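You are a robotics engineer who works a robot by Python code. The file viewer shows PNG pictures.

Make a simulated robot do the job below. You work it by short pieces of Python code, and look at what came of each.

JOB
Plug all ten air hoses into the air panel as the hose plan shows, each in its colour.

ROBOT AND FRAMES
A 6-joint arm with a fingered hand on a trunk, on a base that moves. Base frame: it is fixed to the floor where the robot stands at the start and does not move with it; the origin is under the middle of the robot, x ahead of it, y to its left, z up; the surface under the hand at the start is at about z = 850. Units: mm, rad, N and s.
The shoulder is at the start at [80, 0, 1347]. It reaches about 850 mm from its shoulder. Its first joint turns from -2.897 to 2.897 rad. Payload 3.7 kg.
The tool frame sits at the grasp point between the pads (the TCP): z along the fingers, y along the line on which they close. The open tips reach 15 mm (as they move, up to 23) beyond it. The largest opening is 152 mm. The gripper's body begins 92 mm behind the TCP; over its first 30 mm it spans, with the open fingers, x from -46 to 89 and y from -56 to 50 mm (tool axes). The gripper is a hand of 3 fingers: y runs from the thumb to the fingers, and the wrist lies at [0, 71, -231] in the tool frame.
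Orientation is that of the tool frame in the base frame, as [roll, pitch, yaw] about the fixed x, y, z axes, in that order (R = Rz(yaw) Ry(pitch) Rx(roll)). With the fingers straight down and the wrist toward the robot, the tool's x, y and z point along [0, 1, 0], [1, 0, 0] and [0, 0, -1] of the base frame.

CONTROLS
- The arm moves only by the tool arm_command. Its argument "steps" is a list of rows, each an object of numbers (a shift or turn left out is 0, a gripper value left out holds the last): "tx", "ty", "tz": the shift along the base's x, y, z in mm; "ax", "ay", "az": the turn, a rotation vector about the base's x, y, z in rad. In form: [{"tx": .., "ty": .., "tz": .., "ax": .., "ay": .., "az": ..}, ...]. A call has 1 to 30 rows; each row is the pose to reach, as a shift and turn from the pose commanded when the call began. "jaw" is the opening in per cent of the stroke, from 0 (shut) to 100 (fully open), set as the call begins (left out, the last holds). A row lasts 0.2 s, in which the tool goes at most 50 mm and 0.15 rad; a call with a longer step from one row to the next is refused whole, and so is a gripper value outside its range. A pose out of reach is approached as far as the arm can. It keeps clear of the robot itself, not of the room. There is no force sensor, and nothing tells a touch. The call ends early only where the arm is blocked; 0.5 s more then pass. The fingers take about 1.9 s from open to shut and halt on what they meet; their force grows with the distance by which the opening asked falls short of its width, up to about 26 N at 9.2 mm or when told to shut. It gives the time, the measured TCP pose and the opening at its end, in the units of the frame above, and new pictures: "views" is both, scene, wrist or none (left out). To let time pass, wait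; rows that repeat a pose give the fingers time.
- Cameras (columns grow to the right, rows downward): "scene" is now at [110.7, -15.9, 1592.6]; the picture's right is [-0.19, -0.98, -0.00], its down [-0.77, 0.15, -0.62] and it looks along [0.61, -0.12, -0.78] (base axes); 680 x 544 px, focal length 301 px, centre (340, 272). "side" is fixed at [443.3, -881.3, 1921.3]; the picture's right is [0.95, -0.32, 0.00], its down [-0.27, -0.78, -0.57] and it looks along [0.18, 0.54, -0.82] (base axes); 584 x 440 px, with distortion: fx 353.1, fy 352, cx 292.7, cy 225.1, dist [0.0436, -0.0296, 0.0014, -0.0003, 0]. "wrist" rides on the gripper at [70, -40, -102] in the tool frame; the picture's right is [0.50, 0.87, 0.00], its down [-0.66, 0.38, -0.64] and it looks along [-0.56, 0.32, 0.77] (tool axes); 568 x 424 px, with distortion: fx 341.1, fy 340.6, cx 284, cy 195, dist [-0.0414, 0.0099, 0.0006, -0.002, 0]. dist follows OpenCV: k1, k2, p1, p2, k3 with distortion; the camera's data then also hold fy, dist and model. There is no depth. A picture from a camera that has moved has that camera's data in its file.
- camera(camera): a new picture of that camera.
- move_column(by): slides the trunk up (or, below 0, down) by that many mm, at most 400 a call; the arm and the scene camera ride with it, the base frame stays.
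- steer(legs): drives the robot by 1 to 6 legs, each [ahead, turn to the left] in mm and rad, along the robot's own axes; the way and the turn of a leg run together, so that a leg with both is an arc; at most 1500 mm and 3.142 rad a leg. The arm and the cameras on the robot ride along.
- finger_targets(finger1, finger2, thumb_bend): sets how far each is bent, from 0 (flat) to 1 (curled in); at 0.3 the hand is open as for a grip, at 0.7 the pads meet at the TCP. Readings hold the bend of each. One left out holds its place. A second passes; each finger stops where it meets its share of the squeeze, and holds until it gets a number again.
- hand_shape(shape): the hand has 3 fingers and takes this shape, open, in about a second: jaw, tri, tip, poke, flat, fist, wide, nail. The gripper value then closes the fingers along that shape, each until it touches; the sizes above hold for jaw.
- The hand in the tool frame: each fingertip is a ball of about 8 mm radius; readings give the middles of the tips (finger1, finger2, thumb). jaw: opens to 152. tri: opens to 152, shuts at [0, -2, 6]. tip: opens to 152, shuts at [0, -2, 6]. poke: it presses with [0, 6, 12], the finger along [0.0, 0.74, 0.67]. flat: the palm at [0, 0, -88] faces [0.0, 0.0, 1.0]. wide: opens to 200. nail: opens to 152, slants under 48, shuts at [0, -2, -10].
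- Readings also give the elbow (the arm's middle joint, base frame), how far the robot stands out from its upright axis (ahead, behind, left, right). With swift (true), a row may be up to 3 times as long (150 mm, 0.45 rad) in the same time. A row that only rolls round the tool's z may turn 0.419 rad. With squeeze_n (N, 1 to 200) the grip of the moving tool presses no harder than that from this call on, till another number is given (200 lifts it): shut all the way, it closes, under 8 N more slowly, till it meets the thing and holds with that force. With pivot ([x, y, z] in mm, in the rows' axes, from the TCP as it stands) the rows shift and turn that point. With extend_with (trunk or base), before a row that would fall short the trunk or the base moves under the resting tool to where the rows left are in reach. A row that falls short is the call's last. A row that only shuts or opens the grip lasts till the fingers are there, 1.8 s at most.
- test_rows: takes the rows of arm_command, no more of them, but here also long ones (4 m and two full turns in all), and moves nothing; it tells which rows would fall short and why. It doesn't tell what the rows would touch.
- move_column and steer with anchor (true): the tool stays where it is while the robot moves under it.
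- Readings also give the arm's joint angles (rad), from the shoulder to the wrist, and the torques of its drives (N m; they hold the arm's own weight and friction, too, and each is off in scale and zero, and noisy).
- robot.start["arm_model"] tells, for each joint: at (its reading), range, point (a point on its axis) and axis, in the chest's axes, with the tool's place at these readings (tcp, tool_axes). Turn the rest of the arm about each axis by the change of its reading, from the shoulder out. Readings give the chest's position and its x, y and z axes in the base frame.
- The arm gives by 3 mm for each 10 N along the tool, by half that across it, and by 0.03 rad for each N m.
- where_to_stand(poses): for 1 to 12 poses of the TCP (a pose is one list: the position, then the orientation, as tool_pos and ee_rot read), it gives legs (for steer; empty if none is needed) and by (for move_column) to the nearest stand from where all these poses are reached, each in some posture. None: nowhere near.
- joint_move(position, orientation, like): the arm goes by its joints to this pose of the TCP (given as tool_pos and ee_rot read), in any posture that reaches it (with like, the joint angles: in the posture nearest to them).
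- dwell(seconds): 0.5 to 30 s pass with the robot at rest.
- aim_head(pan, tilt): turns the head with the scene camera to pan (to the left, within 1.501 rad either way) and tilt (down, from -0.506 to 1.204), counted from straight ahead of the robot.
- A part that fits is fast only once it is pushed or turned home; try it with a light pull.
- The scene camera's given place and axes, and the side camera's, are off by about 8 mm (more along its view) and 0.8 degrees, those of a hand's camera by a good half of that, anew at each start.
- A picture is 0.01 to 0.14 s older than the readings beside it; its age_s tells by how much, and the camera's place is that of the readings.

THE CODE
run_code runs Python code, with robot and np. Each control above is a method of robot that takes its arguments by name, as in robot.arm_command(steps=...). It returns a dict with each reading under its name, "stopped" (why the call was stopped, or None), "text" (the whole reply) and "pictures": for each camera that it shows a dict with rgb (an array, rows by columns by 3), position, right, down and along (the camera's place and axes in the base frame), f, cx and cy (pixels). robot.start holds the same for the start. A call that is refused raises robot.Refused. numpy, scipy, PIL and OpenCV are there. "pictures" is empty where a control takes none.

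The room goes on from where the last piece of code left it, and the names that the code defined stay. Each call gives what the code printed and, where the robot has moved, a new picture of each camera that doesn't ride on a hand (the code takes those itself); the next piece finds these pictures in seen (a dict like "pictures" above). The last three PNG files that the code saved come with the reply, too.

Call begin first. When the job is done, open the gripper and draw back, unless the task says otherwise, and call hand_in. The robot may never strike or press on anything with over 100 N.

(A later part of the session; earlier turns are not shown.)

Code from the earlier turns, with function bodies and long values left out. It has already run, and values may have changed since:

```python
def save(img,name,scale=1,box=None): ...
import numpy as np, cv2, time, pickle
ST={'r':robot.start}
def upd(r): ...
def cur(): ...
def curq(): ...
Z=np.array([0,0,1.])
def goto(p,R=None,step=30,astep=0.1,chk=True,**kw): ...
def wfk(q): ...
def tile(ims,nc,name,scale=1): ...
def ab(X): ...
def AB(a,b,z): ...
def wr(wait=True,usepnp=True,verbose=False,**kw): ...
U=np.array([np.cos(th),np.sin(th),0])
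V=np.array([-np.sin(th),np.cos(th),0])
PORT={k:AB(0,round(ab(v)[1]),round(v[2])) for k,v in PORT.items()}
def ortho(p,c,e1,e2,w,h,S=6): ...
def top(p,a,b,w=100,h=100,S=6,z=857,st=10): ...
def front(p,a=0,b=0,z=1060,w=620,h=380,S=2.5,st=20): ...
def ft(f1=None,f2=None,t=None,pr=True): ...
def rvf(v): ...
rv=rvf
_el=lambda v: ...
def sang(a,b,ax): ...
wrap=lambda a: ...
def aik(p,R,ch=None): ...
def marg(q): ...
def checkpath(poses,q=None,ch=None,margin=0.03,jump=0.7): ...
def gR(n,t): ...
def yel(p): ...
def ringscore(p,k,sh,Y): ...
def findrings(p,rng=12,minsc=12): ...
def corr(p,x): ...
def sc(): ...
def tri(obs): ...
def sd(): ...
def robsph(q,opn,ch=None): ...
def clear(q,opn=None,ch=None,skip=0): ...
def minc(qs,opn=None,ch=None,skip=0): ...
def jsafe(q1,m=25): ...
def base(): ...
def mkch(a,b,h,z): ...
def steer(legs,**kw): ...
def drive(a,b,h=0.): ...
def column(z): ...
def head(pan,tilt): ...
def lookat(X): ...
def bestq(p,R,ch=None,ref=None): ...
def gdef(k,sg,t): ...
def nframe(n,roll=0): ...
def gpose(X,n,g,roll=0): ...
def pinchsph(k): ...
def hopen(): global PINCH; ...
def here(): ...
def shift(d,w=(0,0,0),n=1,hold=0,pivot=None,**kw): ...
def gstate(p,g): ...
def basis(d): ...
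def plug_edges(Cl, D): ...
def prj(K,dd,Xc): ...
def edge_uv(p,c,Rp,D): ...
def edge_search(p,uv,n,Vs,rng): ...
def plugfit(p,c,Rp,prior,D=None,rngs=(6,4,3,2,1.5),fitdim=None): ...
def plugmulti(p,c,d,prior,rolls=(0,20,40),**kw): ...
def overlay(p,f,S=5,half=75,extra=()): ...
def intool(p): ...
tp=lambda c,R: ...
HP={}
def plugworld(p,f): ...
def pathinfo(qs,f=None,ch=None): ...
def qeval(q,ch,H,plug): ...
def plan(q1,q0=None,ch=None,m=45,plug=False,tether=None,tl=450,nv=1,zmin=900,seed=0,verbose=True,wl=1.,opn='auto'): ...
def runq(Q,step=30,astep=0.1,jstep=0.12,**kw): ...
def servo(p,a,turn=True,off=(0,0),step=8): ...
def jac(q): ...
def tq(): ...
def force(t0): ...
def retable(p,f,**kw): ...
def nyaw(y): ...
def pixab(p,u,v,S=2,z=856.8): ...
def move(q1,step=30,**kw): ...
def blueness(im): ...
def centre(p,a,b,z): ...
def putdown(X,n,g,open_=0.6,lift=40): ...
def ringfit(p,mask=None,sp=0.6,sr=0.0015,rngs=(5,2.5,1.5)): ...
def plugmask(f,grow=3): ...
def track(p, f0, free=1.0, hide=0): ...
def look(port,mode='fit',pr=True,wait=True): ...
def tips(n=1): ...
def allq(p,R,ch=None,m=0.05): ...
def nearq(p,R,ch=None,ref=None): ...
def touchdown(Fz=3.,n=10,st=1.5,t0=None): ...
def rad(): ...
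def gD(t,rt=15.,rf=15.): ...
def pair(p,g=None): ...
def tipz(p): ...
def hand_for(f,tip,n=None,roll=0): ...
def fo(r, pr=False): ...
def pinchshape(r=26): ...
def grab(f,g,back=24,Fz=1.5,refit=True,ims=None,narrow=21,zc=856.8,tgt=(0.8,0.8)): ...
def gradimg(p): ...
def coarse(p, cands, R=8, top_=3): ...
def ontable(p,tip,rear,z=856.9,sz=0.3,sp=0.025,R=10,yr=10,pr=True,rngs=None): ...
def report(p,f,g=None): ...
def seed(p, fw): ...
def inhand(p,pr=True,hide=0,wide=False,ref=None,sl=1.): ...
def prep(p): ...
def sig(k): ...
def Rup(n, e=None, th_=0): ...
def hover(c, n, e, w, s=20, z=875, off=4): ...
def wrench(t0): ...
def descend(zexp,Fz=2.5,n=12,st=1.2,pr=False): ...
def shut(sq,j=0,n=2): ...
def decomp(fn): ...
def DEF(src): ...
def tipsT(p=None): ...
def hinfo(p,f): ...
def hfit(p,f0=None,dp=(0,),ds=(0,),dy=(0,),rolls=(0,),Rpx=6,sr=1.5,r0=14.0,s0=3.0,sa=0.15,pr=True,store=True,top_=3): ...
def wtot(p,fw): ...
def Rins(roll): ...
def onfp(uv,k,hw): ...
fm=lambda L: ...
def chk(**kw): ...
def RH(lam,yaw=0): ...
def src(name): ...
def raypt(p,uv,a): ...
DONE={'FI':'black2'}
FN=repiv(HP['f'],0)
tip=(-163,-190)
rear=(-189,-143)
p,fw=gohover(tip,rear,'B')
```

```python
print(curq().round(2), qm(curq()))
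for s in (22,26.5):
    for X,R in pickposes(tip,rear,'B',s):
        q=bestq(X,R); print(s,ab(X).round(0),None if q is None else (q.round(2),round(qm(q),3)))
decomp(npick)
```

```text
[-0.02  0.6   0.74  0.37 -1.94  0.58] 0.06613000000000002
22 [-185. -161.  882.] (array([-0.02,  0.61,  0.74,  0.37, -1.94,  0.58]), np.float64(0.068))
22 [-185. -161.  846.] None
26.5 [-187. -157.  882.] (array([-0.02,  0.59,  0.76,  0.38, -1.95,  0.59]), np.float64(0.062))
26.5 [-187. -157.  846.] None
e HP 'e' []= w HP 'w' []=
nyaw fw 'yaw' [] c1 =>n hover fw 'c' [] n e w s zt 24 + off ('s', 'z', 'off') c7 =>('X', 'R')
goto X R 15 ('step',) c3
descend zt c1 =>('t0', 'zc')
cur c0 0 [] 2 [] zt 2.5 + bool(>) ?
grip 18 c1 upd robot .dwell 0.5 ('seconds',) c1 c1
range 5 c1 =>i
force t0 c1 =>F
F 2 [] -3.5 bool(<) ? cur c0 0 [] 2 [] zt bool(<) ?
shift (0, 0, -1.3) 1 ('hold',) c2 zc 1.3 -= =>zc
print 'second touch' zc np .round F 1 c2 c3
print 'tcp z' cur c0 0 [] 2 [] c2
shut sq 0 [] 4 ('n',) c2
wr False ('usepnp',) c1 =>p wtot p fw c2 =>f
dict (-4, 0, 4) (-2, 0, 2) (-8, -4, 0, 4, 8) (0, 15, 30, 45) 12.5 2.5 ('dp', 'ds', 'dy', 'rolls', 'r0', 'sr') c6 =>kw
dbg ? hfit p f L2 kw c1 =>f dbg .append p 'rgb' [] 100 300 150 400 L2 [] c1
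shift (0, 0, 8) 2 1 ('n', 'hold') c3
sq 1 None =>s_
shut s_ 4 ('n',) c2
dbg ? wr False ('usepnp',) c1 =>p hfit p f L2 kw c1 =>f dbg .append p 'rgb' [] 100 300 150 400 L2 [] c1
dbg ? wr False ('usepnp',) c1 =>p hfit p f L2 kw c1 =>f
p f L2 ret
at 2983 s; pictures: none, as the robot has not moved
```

```python
ps=pickposes(tip,rear,'B',26.5)
for da in (0,15,30,50):
  for dz in (0,-30,-60):
    ch=mkch(base()[0]+da,base()[1],base()[3]+dz)
    print(da,dz,[None if (q:=bestq(X,R,ch)) is None else round(qm(q),3) for X,R in ps])
decomp(mkch); decomp(bestq); decomp(qm)
```

```text
Traceback (most recent call last):
  File "code401", line 4, in <module>
    ch=mkch(base()[0]+da,base()[1],base()[3]+dz)
TypeError: mkch() missing 1 required positional argument: 'z'
at 2983 s; pictures: none, as the robot has not moved
```

```python
import inspect
for da in (0,15,30,50):
  for dz in (0,-30,-60):
    ch=mkch(base()[0]+da,base()[1],0,base()[3]+dz)
    print(da,dz,[None if (q:=bestq(X,R,ch)) is None else round(qm(q),3) for X,R in ps])
print([j['range'] for j in robot.start['arm_model']['joints']] if 'joints' in robot.start['arm_model'] else robot.start['arm_model'].keys())
```

```text
0 0 [np.float64(0.061), None]
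0 -30 [None, np.float64(0.095)]
0 -60 [None, None]
15 0 [None, np.float64(0.084)]
15 -30 [None, np.float64(0.032)]
15 -60 [None, None]
30 0 [None, np.float64(0.134)]
30 -30 [None, None]
30 -60 [None, None]
50 0 [None, np.float64(0.068)]
50 -30 [None, None]
50 -60 [None, None]
dict_keys(['at', 'range', 'point', 'axis', 'slides', 'tcp', 'tool_axes'])
at 2983 s; pictures: none, as the robot has not moved
```

```python
print(robot.start['arm_model']['range'])
print(robot.test_rows(steps=[{'tz':-10},{'tz':-20},{'tz':-30},{'tz':-37}])['text'])
for da,dz in ((0,-8),(0,-15),(0,-20),(0,-10),(10,0),(5,0)):
    ch=mkch(base()[0]+da,base()[1],0,base()[3]+dz)
    print(da,dz,[None if (q:=bestq(X+dzz*Z,R,ch)) is None else (round(qm(q),3),q.round(2)) for X,R in ps[1:] for dzz in (0,20,36)])
```

```text
[[-2.86234, 2.86234], [-1.15192, 2.16421], [0.0, 0.0], [0.03491, 2.56563], [-2.86234, 2.86234], [-2.00713, 0.95993], [-3.00197, 3.00197]]
would fall short: row 4 (row 4: the arm is stretched; short by 4.0 mm and 0.0 rad; the last pose is in reach with the trunk moved by -50.0 mm; with extend_with the robot looks for a place from which the rows are in reach)
fingertips at the last pose, as now bent (base frame): [[559.0, -125.0, 854.0], [530.0, -160.0, 854.0], [514.0, -115.0, 853.0]]
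0 -8 [None, (np.float64(0.107), array([-0.02,  0.61,  0.69,  0.37, -1.9 ,  0.57])), None]
0 -15 [(np.float64(0.061), array([-0.02,  0.66,  0.55,  0.36, -1.81,  0.54])), (np.float64(0.067), array([-0.02,  0.6 ,  0.75,  0.38, -1.94,  0.59])), None]
0 -20 [(np.float64(0.097), array([-0.02,  0.64,  0.61,  0.36, -1.85,  0.55])), (np.float64(0.04), array([-0.02,  0.59,  0.79,  0.38, -1.97,  0.6 ])), None]
0 -10 [None, (np.float64(0.095), array([-0.02,  0.61,  0.71,  0.37, -1.91,  0.58])), None]
10 0 [(np.float64(0.036), array([-0.02,  0.64,  0.51,  0.36, -1.76,  0.52])), (np.float64(0.105), array([-0.02,  0.57,  0.73,  0.37, -1.9 ,  0.57])), None]
5 0 [None, (np.float64(0.13), array([-0.02,  0.6 ,  0.68,  0.37, -1.88,  0.56])), (np.float64(0.04), array([-0.02,  0.57,  0.81,  0.38, -1.97,  0.6 ]))]
at 2983 s; pictures: scene, side
```

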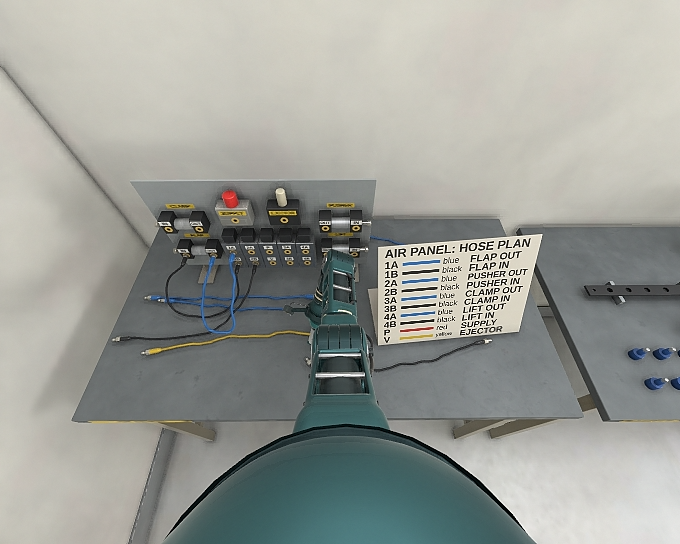

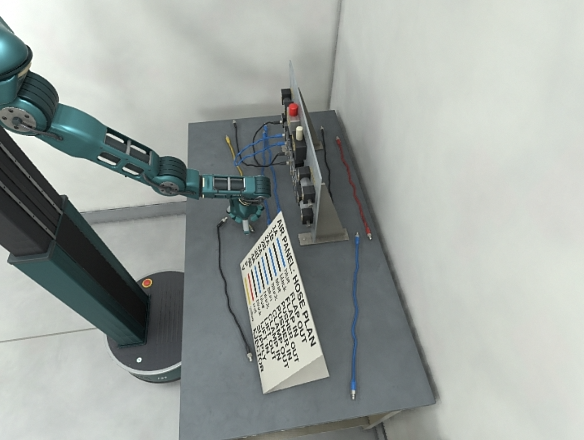

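```python
upd(robot.move_column(by=-16)); print(base(),ab(cur()[0]))
p,f=pickto(fw,s=26.5)
save(p['rgb'],'b.png',1.2)
```

```text
(np.float64(-674.0519656453629), np.float64(-201.6631043409371), np.float64(-0.005426403964634119), np.float64(1449.6)) [-187.138 -160.694  865.   ]
unreachable at 1 of 1 [-0.028  0.574  0.826  0.375 -1.995  0.596]
Traceback (most recent call last):
  File "code404", line 2, in <module>
    p,f=pickto(fw,s=26.5)
        ~~~~~~^^^^^^^^^^^
Halt
at 2983 s; pictures: scene, side
```

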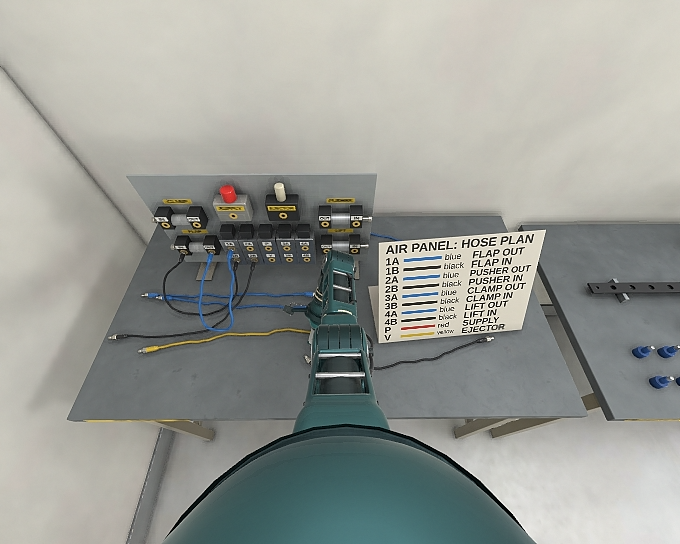

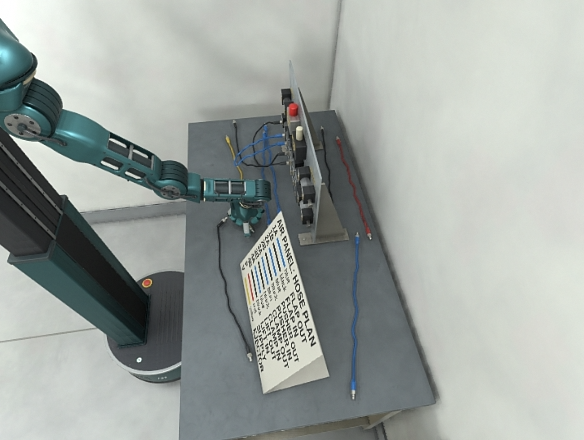

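```python
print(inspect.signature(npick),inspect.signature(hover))
DEF('''
def picklow(fw,zh=866,**kw):
    global hover
    h0=hover
    def h1(*a,**k):
        k['z']=min(k['z'],zh); return h0(*a,**k)
    hover=h1
    try: return pickto(fw,**kw)
    finally: hover=h0
''')
p,f=picklow(fw,zh=865,s=26.5)
save(p['rgb'],'b.png',1.2)
```

```text
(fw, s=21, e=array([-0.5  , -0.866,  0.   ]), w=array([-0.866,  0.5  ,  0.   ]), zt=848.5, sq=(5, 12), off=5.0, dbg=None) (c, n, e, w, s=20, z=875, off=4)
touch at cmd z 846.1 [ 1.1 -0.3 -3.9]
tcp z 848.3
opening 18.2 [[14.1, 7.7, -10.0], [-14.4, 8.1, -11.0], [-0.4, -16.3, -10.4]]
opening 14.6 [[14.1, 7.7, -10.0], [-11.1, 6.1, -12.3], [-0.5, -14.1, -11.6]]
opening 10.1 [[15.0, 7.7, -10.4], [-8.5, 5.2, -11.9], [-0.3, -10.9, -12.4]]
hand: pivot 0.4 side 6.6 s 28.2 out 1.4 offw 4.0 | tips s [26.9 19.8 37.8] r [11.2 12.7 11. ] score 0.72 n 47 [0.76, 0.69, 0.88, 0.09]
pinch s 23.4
at 2993 s; pictures: scene, side, b.png
```

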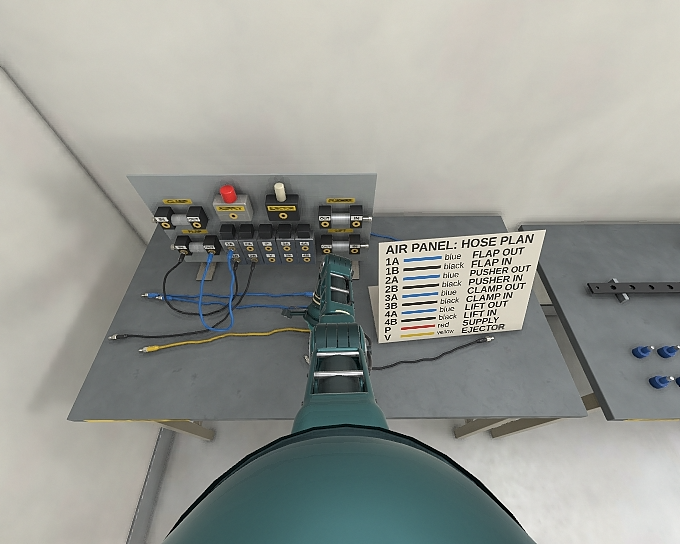

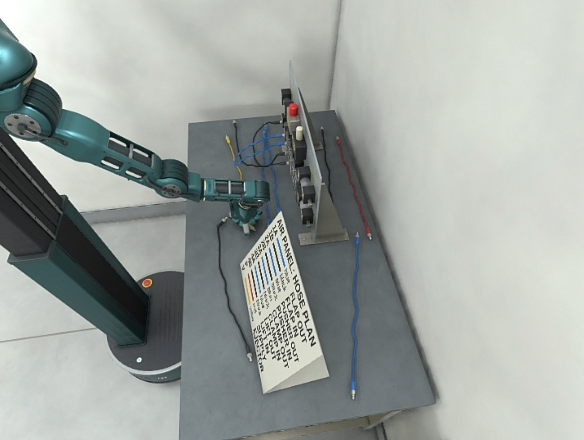

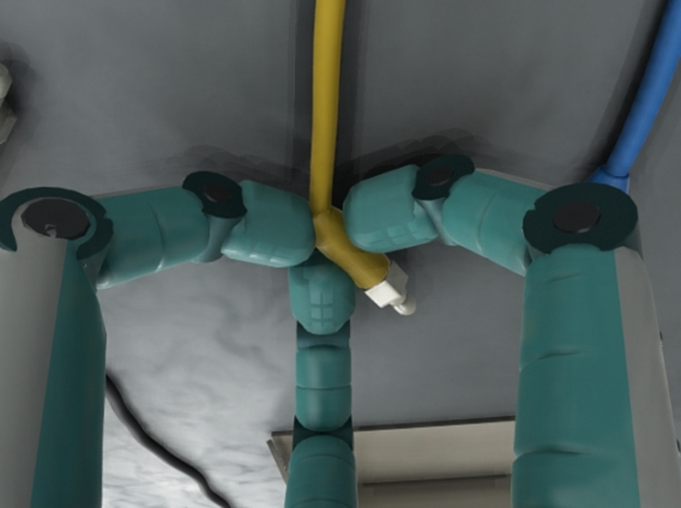

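```python
nomclr('V',DONE,rolls=(12,20,25,30,35,40))
f=HP['f']
for b0 in (-202,-100,0):
  for a0 in (-674,-640,-600):
    for z0 in (1400,1466):
        ch=mkch(a0,b0,0,z0); out=[]
        for lam,da in ((42,-15),(52,0),(52,-60)):
            R=rv(U*np.radians(32))@RH(lam,0); q=bestq(AB(-25+da,0,960),R,ch); out.append(None if q is None else round(float(qm(q)),2))
        print(b0,a0,z0,out)
```

```text
Traceback (most recent call last):
  File "code406", line 1, in <module>
    nomclr('V',DONE,rolls=(12,20,25,30,35,40))
    ~~~~~~^^^^^^^^^^^^^^^^^^^^^^^^^^^^^^^^^^^^
IndexError: tuple index out of range
at 2993 s; pictures: none, as the robot has not moved
```

```python
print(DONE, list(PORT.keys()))
try: src('nomclr')
except Exception as e: decomp(nomclr)
try: src('plugclr')
except Exception as e: decomp(plugclr)
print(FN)
```

```text
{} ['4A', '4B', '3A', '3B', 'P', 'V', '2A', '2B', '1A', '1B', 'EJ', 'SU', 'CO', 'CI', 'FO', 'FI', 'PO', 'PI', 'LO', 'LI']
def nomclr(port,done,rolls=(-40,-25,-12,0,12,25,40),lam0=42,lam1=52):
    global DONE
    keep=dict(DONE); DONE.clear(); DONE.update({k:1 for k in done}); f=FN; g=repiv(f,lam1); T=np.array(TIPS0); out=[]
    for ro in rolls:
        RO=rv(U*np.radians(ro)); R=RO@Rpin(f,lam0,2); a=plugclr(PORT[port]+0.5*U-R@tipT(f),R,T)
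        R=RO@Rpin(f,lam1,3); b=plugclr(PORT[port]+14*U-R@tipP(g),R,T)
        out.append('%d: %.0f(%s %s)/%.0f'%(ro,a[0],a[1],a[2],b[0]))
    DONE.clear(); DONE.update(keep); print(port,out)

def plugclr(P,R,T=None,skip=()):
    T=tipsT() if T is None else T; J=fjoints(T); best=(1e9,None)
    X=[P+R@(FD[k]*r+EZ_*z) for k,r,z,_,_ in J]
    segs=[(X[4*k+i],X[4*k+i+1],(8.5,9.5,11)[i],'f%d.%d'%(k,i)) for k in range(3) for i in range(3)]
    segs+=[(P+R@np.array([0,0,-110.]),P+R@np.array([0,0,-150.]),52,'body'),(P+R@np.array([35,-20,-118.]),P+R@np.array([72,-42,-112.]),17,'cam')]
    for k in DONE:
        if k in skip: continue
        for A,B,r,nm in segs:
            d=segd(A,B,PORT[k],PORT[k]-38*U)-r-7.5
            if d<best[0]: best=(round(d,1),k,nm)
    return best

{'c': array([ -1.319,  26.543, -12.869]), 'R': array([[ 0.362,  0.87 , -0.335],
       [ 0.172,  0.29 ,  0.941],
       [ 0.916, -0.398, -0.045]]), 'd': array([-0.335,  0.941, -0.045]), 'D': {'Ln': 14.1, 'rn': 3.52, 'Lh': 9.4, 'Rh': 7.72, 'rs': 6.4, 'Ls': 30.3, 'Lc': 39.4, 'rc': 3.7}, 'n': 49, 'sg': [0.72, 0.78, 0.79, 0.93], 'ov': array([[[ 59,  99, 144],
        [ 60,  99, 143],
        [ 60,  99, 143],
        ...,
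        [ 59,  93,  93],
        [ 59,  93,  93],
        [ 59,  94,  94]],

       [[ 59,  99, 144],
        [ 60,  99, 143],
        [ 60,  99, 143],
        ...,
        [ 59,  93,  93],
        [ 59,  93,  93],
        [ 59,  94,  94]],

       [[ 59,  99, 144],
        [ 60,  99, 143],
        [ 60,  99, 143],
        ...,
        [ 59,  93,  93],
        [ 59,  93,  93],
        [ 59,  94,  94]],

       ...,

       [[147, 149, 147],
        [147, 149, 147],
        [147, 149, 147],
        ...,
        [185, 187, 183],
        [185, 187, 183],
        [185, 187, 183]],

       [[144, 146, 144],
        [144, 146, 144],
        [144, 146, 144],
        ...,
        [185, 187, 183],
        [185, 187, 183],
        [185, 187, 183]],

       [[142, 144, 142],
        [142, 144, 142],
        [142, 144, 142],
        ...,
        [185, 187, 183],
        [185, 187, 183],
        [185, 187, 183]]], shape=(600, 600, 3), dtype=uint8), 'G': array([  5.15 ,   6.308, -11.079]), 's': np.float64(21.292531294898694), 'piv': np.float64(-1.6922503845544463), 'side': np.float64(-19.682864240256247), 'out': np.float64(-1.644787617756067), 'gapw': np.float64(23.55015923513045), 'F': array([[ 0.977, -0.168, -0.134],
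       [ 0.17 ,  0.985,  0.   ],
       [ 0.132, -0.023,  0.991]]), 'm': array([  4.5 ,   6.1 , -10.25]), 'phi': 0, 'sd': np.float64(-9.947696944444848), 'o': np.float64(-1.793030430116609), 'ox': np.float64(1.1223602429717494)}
at 2993 s; pictures: none, as the robot has not moved
```

```python
DONE.update({k:1 for k in ('FI','1B','2B','FO','1A')})
nomclr('V',list(DONE),rolls=(12,20,25,30,35,40))
f=HP['f']
for b0 in (-202,-100,0):
  for a0 in (-674,-640,-600):
    for z0 in (1400,1466):
        ch=mkch(a0,b0,0,z0); out=[]
        for lam,da in ((42,-15),(52,0),(52,-60)):
            R=rv(U*np.radians(32))@RH(lam,0); q=bestq(AB(-25+da,0,960),R,ch); out.append(None if q is None else round(float(qm(q)),2))
        print(b0,a0,z0,out)
print(DONE)
```

```text
V ['12: -1(2B f0.1)/12', '20: 1(2B f0.1)/17', '25: 2(2B f0.1)/20', '30: 4(2B f0.1)/22', '35: 6(2B f0.1)/24', '40: 8(2B f0.0)/25']
-202 -674 1400 [0.37, 0.53, 0.5]
-202 -674 1466 [0.35, 0.37, 0.56]
-202 -640 1400 [0.32, 0.52, 0.47]
-202 -640 1466 [0.47, 0.49, 0.51]
-202 -600 1400 [0.27, 0.48, 0.42]
-202 -600 1466 [0.48, 0.57, 0.4]
-100 -674 1400 [0.24, 0.44, 0.36]
-100 -674 1466 [0.38, 0.41, 0.57]
-100 -640 1400 [0.18, 0.39, 0.33]
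-100 -640 1466 [0.38, 0.52, 0.47]
-100 -600 1400 [0.13, 0.34, 0.3]
-100 -600 1466 [0.33, 0.53, 0.35]
0 -674 1400 [0.16, 0.34, 0.24]
0 -674 1466 [0.32, 0.36, 0.44]
0 -640 1400 [0.08, 0.28, 0.19]
0 -640 1466 [0.29, 0.48, 0.39]
0 -600 1400 [None, 0.22, 0.14]
0 -600 1466 [0.21, 0.42, 0.35]
{'FI': 1, '1B': 1, '2B': 1, 'FO': 1, '1A': 1}
at 2993 s; pictures: none, as the robot has not moved
```

```python
shift((0,0,6),hold=1); upd(robot.move_column(by=16))
jcarry(AB(-150,-70,965),RH(52,0),zmin=870)
toa(-640,anchor=True)
goto(AB(-110,-15,965),RH(48))
p,f=hchk(); save(p['rgb'],'b.png',1.2); print(base())
```

```text
track [(-188, -154, 876), (-171, -140, 872), (-158, -124, 879), (-149, -106, 897), (-146, -87, 926), (-150, -70, 964)] clr 5 table qm 0.10 self 151
refused
Traceback (most recent call last):
  File "code409", line 2, in <module>
    jcarry(AB(-150,-70,965),RH(52,0),zmin=870)
    ~~~~~~^^^^^^^^^^^^^^^^^^^^^^^^^^^^^^^^^^^^
Halt
at 2994 s; pictures: scene, side
```

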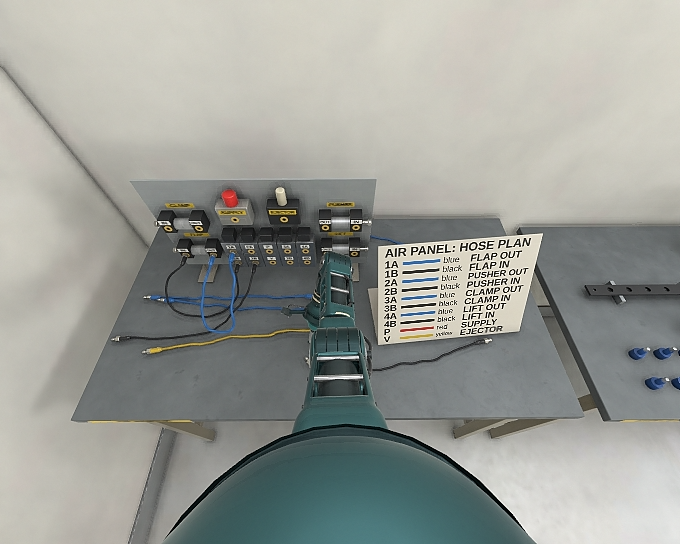

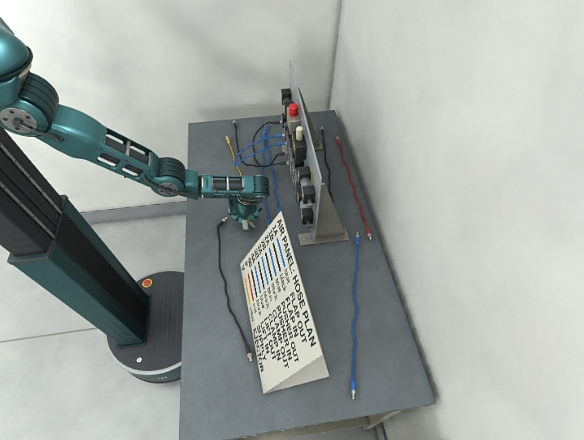

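```python
src('jcarry')
q=curq(); q1=q.copy(); q1[1]-=0.07
runq([q+(q1-q)*t for t in (0.33,0.66,1)],step=13); print(ab(cur()[0]))
jcarry(AB(-150,-70,965),RH(52,0),zmin=885)
toa(-640,anchor=True)
goto(AB(-110,-15,965),RH(48))
p,f=hchk(); save(p['rgb'],'b.png',1.2); print(base())
```

```text
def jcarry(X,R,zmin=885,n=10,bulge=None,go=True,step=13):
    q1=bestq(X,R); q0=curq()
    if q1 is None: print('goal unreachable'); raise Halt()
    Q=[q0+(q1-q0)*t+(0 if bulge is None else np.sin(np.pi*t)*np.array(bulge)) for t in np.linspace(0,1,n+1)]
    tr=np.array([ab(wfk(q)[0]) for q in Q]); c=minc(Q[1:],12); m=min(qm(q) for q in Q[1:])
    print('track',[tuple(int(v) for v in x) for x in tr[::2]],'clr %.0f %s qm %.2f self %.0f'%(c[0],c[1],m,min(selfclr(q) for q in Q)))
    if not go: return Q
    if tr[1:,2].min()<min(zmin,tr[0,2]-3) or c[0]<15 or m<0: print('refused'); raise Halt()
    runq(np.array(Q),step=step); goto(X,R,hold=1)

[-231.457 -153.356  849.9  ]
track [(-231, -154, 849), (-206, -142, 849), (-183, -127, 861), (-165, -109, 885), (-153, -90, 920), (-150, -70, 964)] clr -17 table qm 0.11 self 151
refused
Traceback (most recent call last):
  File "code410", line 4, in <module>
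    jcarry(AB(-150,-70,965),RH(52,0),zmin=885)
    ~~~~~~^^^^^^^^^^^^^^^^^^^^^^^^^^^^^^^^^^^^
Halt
at 2996 s; pictures: scene, side
```

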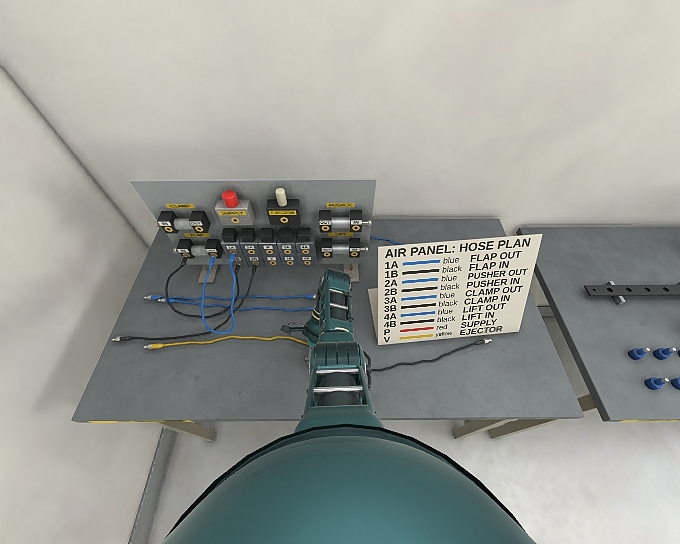

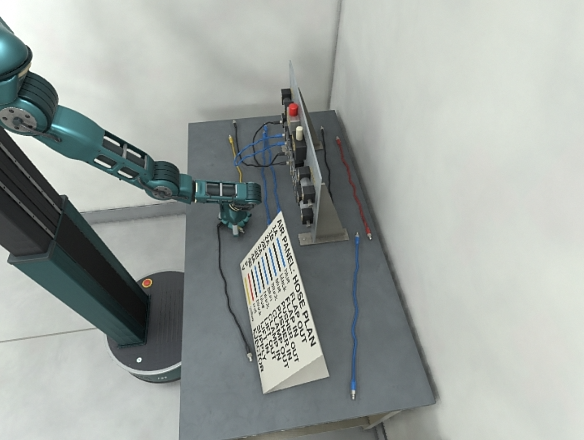

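```python
q=curq(); q1=q.copy(); q1[1]+=0.17
Q=[q+(q1-q)*t for t in (0.25,0.5,0.75,1)]
print([ab(wfk(x)[0]).round(0) for x in Q],minc(Q[2:],12))
assert ab(wfk(q1)[0])[2]>895
runq(Q,step=13); print(ab(cur()[0]))
p,f=hchk(); save(p['rgb'],'b.png',1.2)
jcarry(AB(-150,-70,965),RH(52,0),zmin=885,go=False);
```

```text
[array([-205., -154.,  866.]), array([-180., -153.,  883.]), array([-156., -152.,  901.]), array([-132., -151.,  920.])] (np.float64(35.1905674247472), 'table')
[-131.967 -152.153  921.1  ]
hand: pivot 0.2 side 6.6 s 27.8 out 1.3 offw 3.9 | tips s [25.7 19.9 37.7] r [11.  12.9 10.5] score 0.72 n 48 [0.82, 0.61, 0.88, 0.44]
track [(-132, -152, 920), (-126, -135, 909), (-125, -117, 907), (-128, -100, 916), (-136, -84, 935), (-150, -70, 964)] clr 38 table qm 0.10 self 151
at 2999 s; pictures: scene, side, b.png
```

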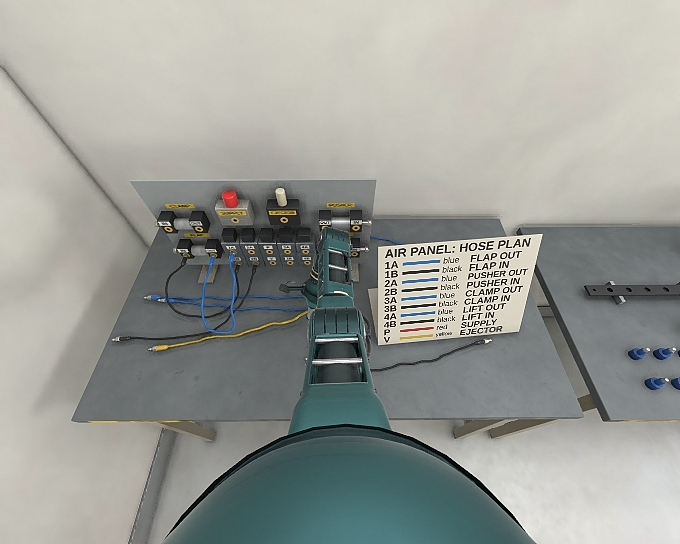

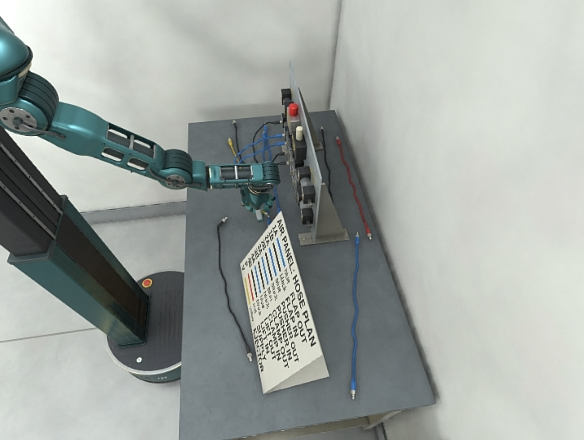

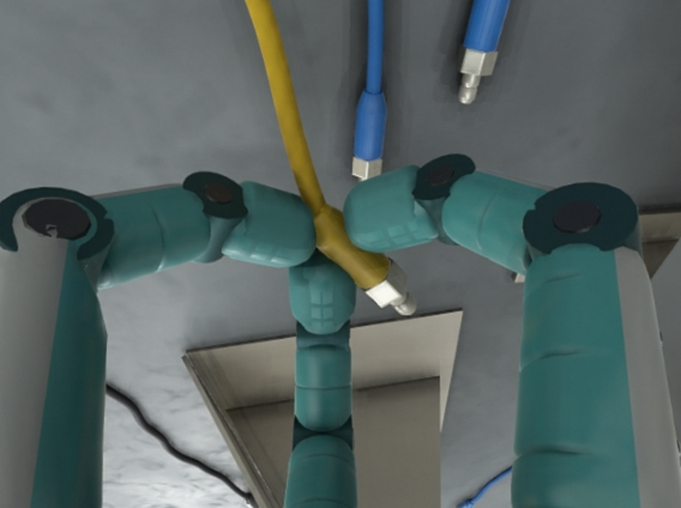

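```python
jcarry(AB(-150,-70,965),RH(52,0),zmin=885)
toa(-640,anchor=True)
goto(AB(-110,-15,965),RH(48))
p,f=hchk(); save(p['rgb'],'b.png',1.2); print(base())
```

```text
track [(-132, -152, 920), (-126, -135, 909), (-125, -117, 907), (-128, -100, 916), (-136, -84, 935), (-150, -70, 964)] clr 38 table qm 0.10 self 151
hand: pivot -3.4 side 8.2 s 26.5 out 0.1 offw 4.8 | tips s [24.1 18.8 36.5] r [10.2 13.8 11. ] score 0.58 n 49 [0.5, 0.48, 0.89, 0.71]
(np.float64(-640.1058523455526), np.float64(-201.9968584966456), np.float64(-0.0053282288972651415), np.float64(1465.3))
at 3005 s; pictures: scene, side, b.png
```

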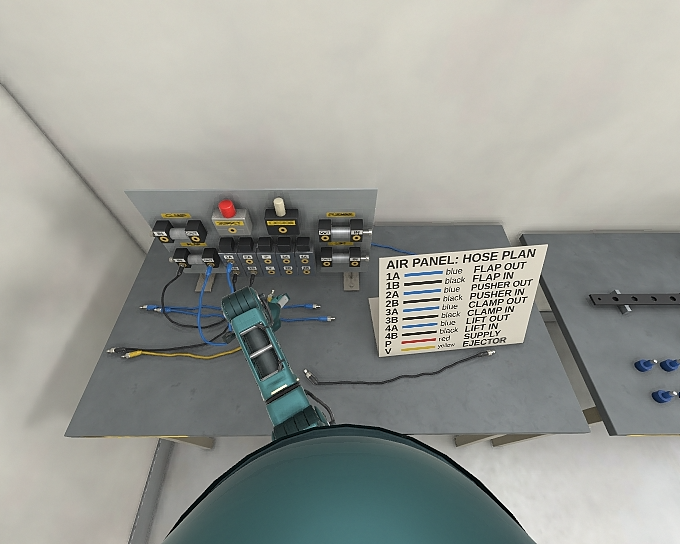

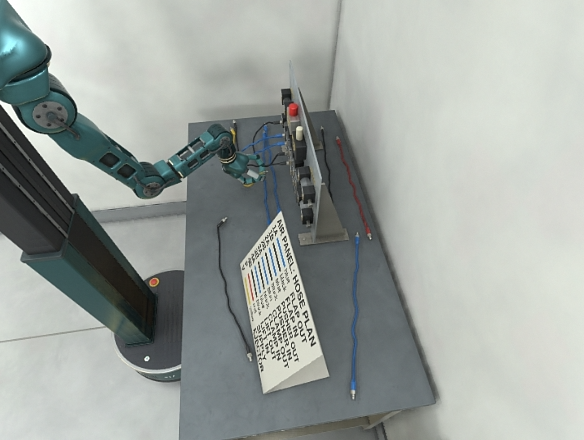

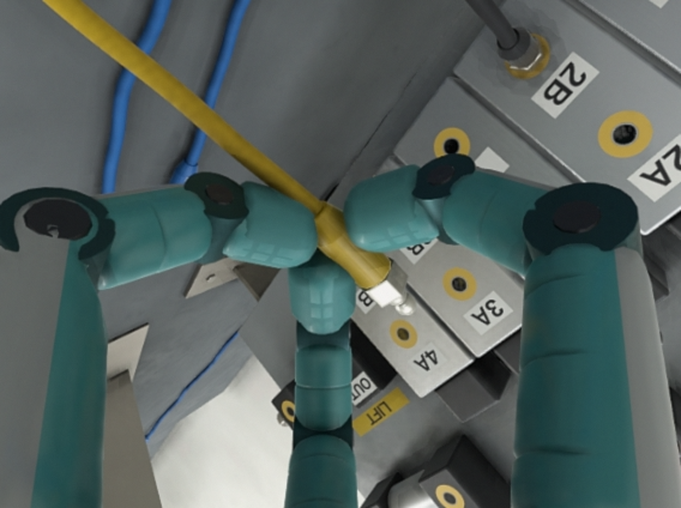

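```python
ok=enter('V',32,t=0.42)
```

```text
opening 9.1 [[14.9, 9.0, -9.4], [-9.1, 4.9, -12.3], [0.2, -10.5, -12.3]]
{'thumb_bend': 0.42} bend [0.71, 0.74, 0.37] tips [[13.1, 8.7, -8.1], [-10.1, 6.4, -10.1], [-0.8, -54.2, 2.3]] open 49.6
pinch: phi -0.2 side -8.5 s 22.6 out 1.1 ox 0.4 gap 23.4 score 0.61
ent yaw 8.0 handa -3.6 plugs (np.float64(6.9), '2B', 'f0.1') qm 0.25 {}
fin yaw 3.0 handa -7.7 plugs (np.float64(25.5), '2B', 'f0.0') qm 0.4 {}
  ball [-8.8  0.4  1. ] yaw -21.4 pitch 33.6 phi 0.4 score 0.68 rings 135
  ball [-4.8  0.4 -0.2] yaw -21.5 pitch 33.3 phi 0.6 score 0.71 rings 130
  feed [-1.6  0.1 -0.1] F [-0.3 -0.2  0.3] phi -0.1 sd -7.4
  feed [-0.6 -0.1 -0.3] F [-0.3 -0.3  0.3] phi 0.0 sd -7.6
  feed [ 0.7 -0.6 -0.2] F [0.4 0.3 0. ] phi -0.6 sd -6.2
  feed [ 0.5 -1.1  0.1] F [ 0.7 -0.2  0.4] phi -2.1 sd -6.5
  feed [ 0.3 -1.   0.2] F [ 1.8 -0.5  1.1] phi -1.9 sd -3.8
  feed [ 0.2 -1.1  0.3] F [ 3.  -0.7  1.5] phi -3.2 sd -4.0
in True
at 3023 s; pictures: scene, side, b.png, a.png
```

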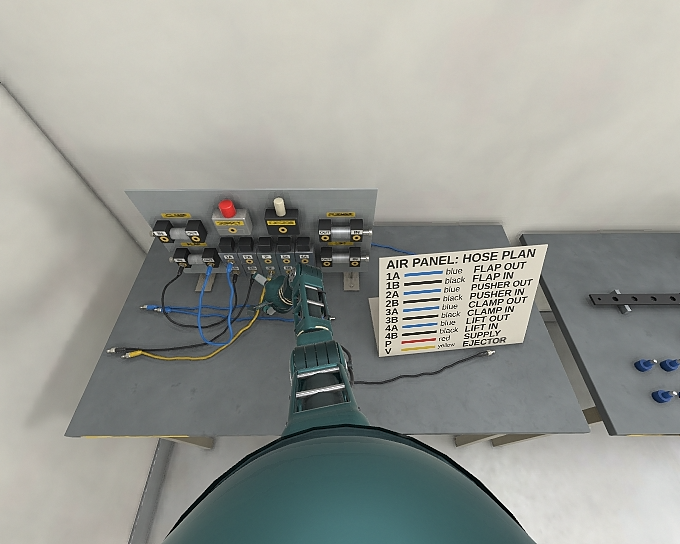

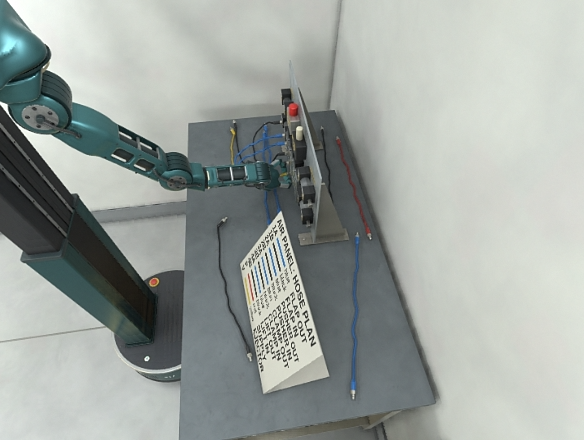

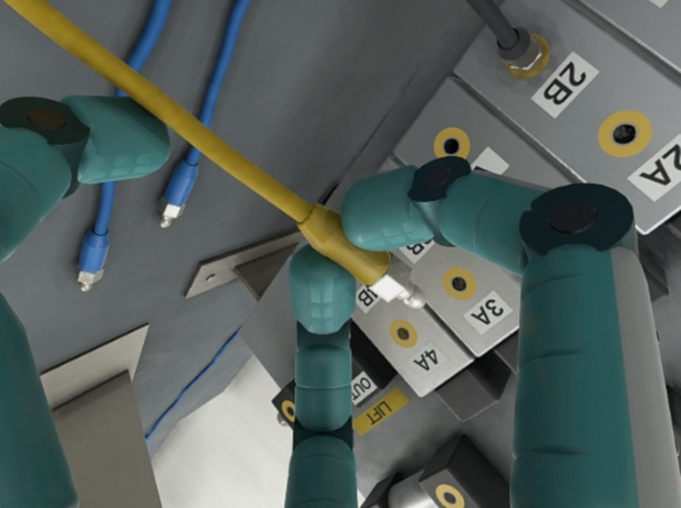

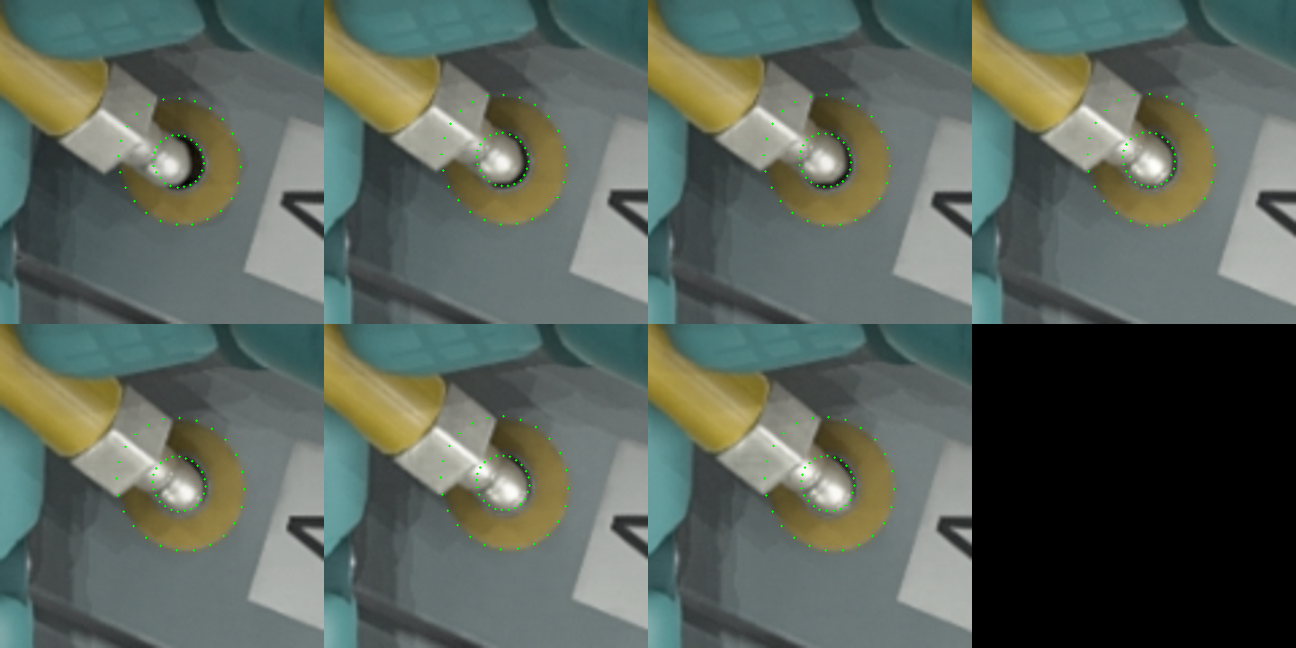

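```python
ims=arc(over=1.0)
p=pstat('V',HP['E']['tb'],3); tile(ims[-7:]+[p['w']],4,'a.png',0.9); save(p['w'],'b.png',2)
```

```text
arc [-24.6  10.8 -16.9] |31.7| th 43 F [ 3.  -2.3  3.6] Fa 5.1 Fp 1.1 gap 22.2
  arc [-26.4  10.  -15.1] |32.0| th 39 F [ 3.  -2.6  4.1] Fa 5.3 Fp 1.9 gap 22.2
  arc [-27.9   8.7 -13.4] |32.2| th 34 F [ 2.8 -2.4  3.9] Fa 4.9 Fp 2.2 gap 22.2
  arc [-29.6   6.9 -11.1] |32.4| th 29 F [ 2.1 -2.1  3.5] Fa 3.9 Fp 2.6 gap 22.2
  arc [-30.6   6.   -9. ] |32.4| th 24 F [ 4.1 -2.   4.3] Fa 5.7 Fp 2.6 gap 22.2
  arc [-31.8   3.9  -7. ] |32.8| th 19 F [ 3.8 -2.2  4. ] Fa 5.1 Fp 3.1 gap 22.2
  arc [-31.9   2.1  -4.5] |32.3| th 14 F [ 4.5 -2.3  3.5] Fa 5.4 Fp 3.0 gap 22.2
  arc [-30.3   0.4  -1.8] |30.4| th 9 F [ 4.1 -1.6  2.6] Fa 4.5 Fp 2.4 gap 22.2
  arc [-29.4  -0.7   2.3] |29.5| th 2 F [ 5.3 -2.4  2.1] Fa 5.4 Fp 3.0 gap 24.6
pinch [-29.3  -0.8   2.3] dep 7.1 F [ 4.9 -2.7  2.6] gap 24.6
at 3036 s; pictures: scene, side, a.png, b.png
```

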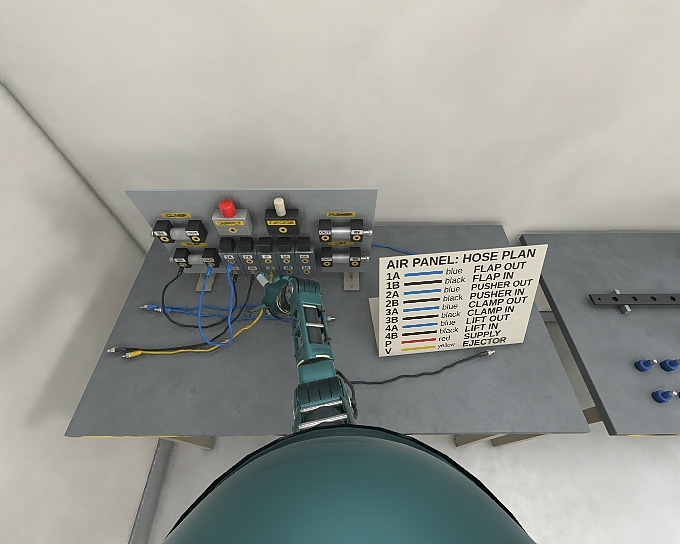

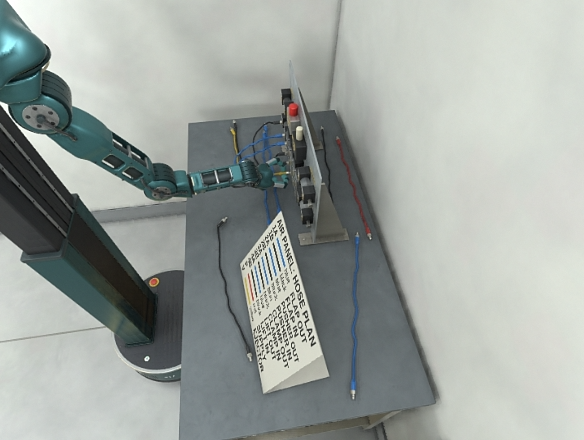

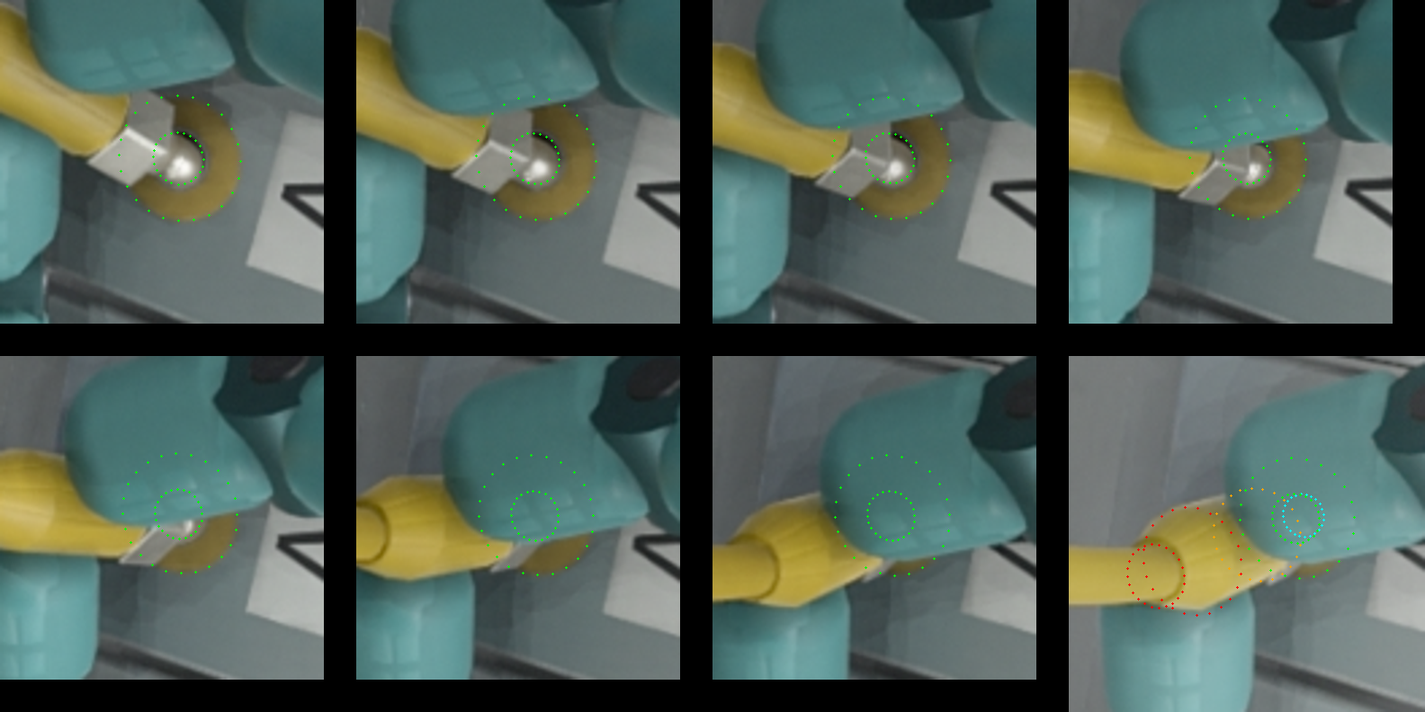

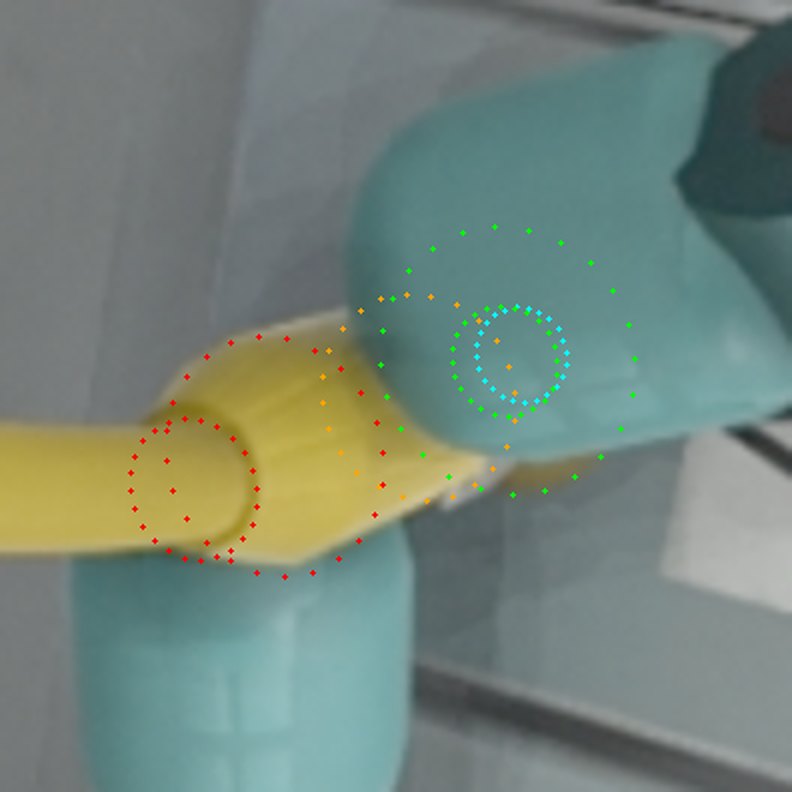

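```python
ims=press(tgt=(-0.8,1.6)); tile(ims[-8:],4,'a.png',0.9); print(HP['E']['click'])
```

```text
pinch [-29.4  -0.7   2.3] dep 7.0 F [ 5.2 -2.5  2.2] gap 24.6
pinch [-27.4  -0.6   1.7] dep 9.0 F [ 4.1 -2.8  1.9] gap 24.6
pinch [-26.6  -0.6   1.8] dep 9.8 F [ 6.5 -3.2  2.3] gap 24.6
pinch [-24.6  -0.8   2.2] dep 11.8 F [ 7.9 -3.4  1.9] gap 23.8
pinch [-23.8   0.1   1.8] dep 12.7 F [ 9.9 -3.   1.1] gap 24.4
pinch [-23.2   0.3   2. ] dep 13.2 F [12.4 -3.7  1.6] gap 24.4
pinch [-22.6   0.1   1.7] dep 13.8 F [13.8 -5.5  1.6] gap 24.4
pinch [-18.5  -0.1   1.5] dep 17.9 F [12.3 -5.2  1.2] gap 24.7
  click
pinch [-18.9  -0.1   1.9] dep 17.5 F [14.  -5.7  2.2] gap 24.7
handa -2.1
7
at 3047 s; pictures: scene, side, a.png
```

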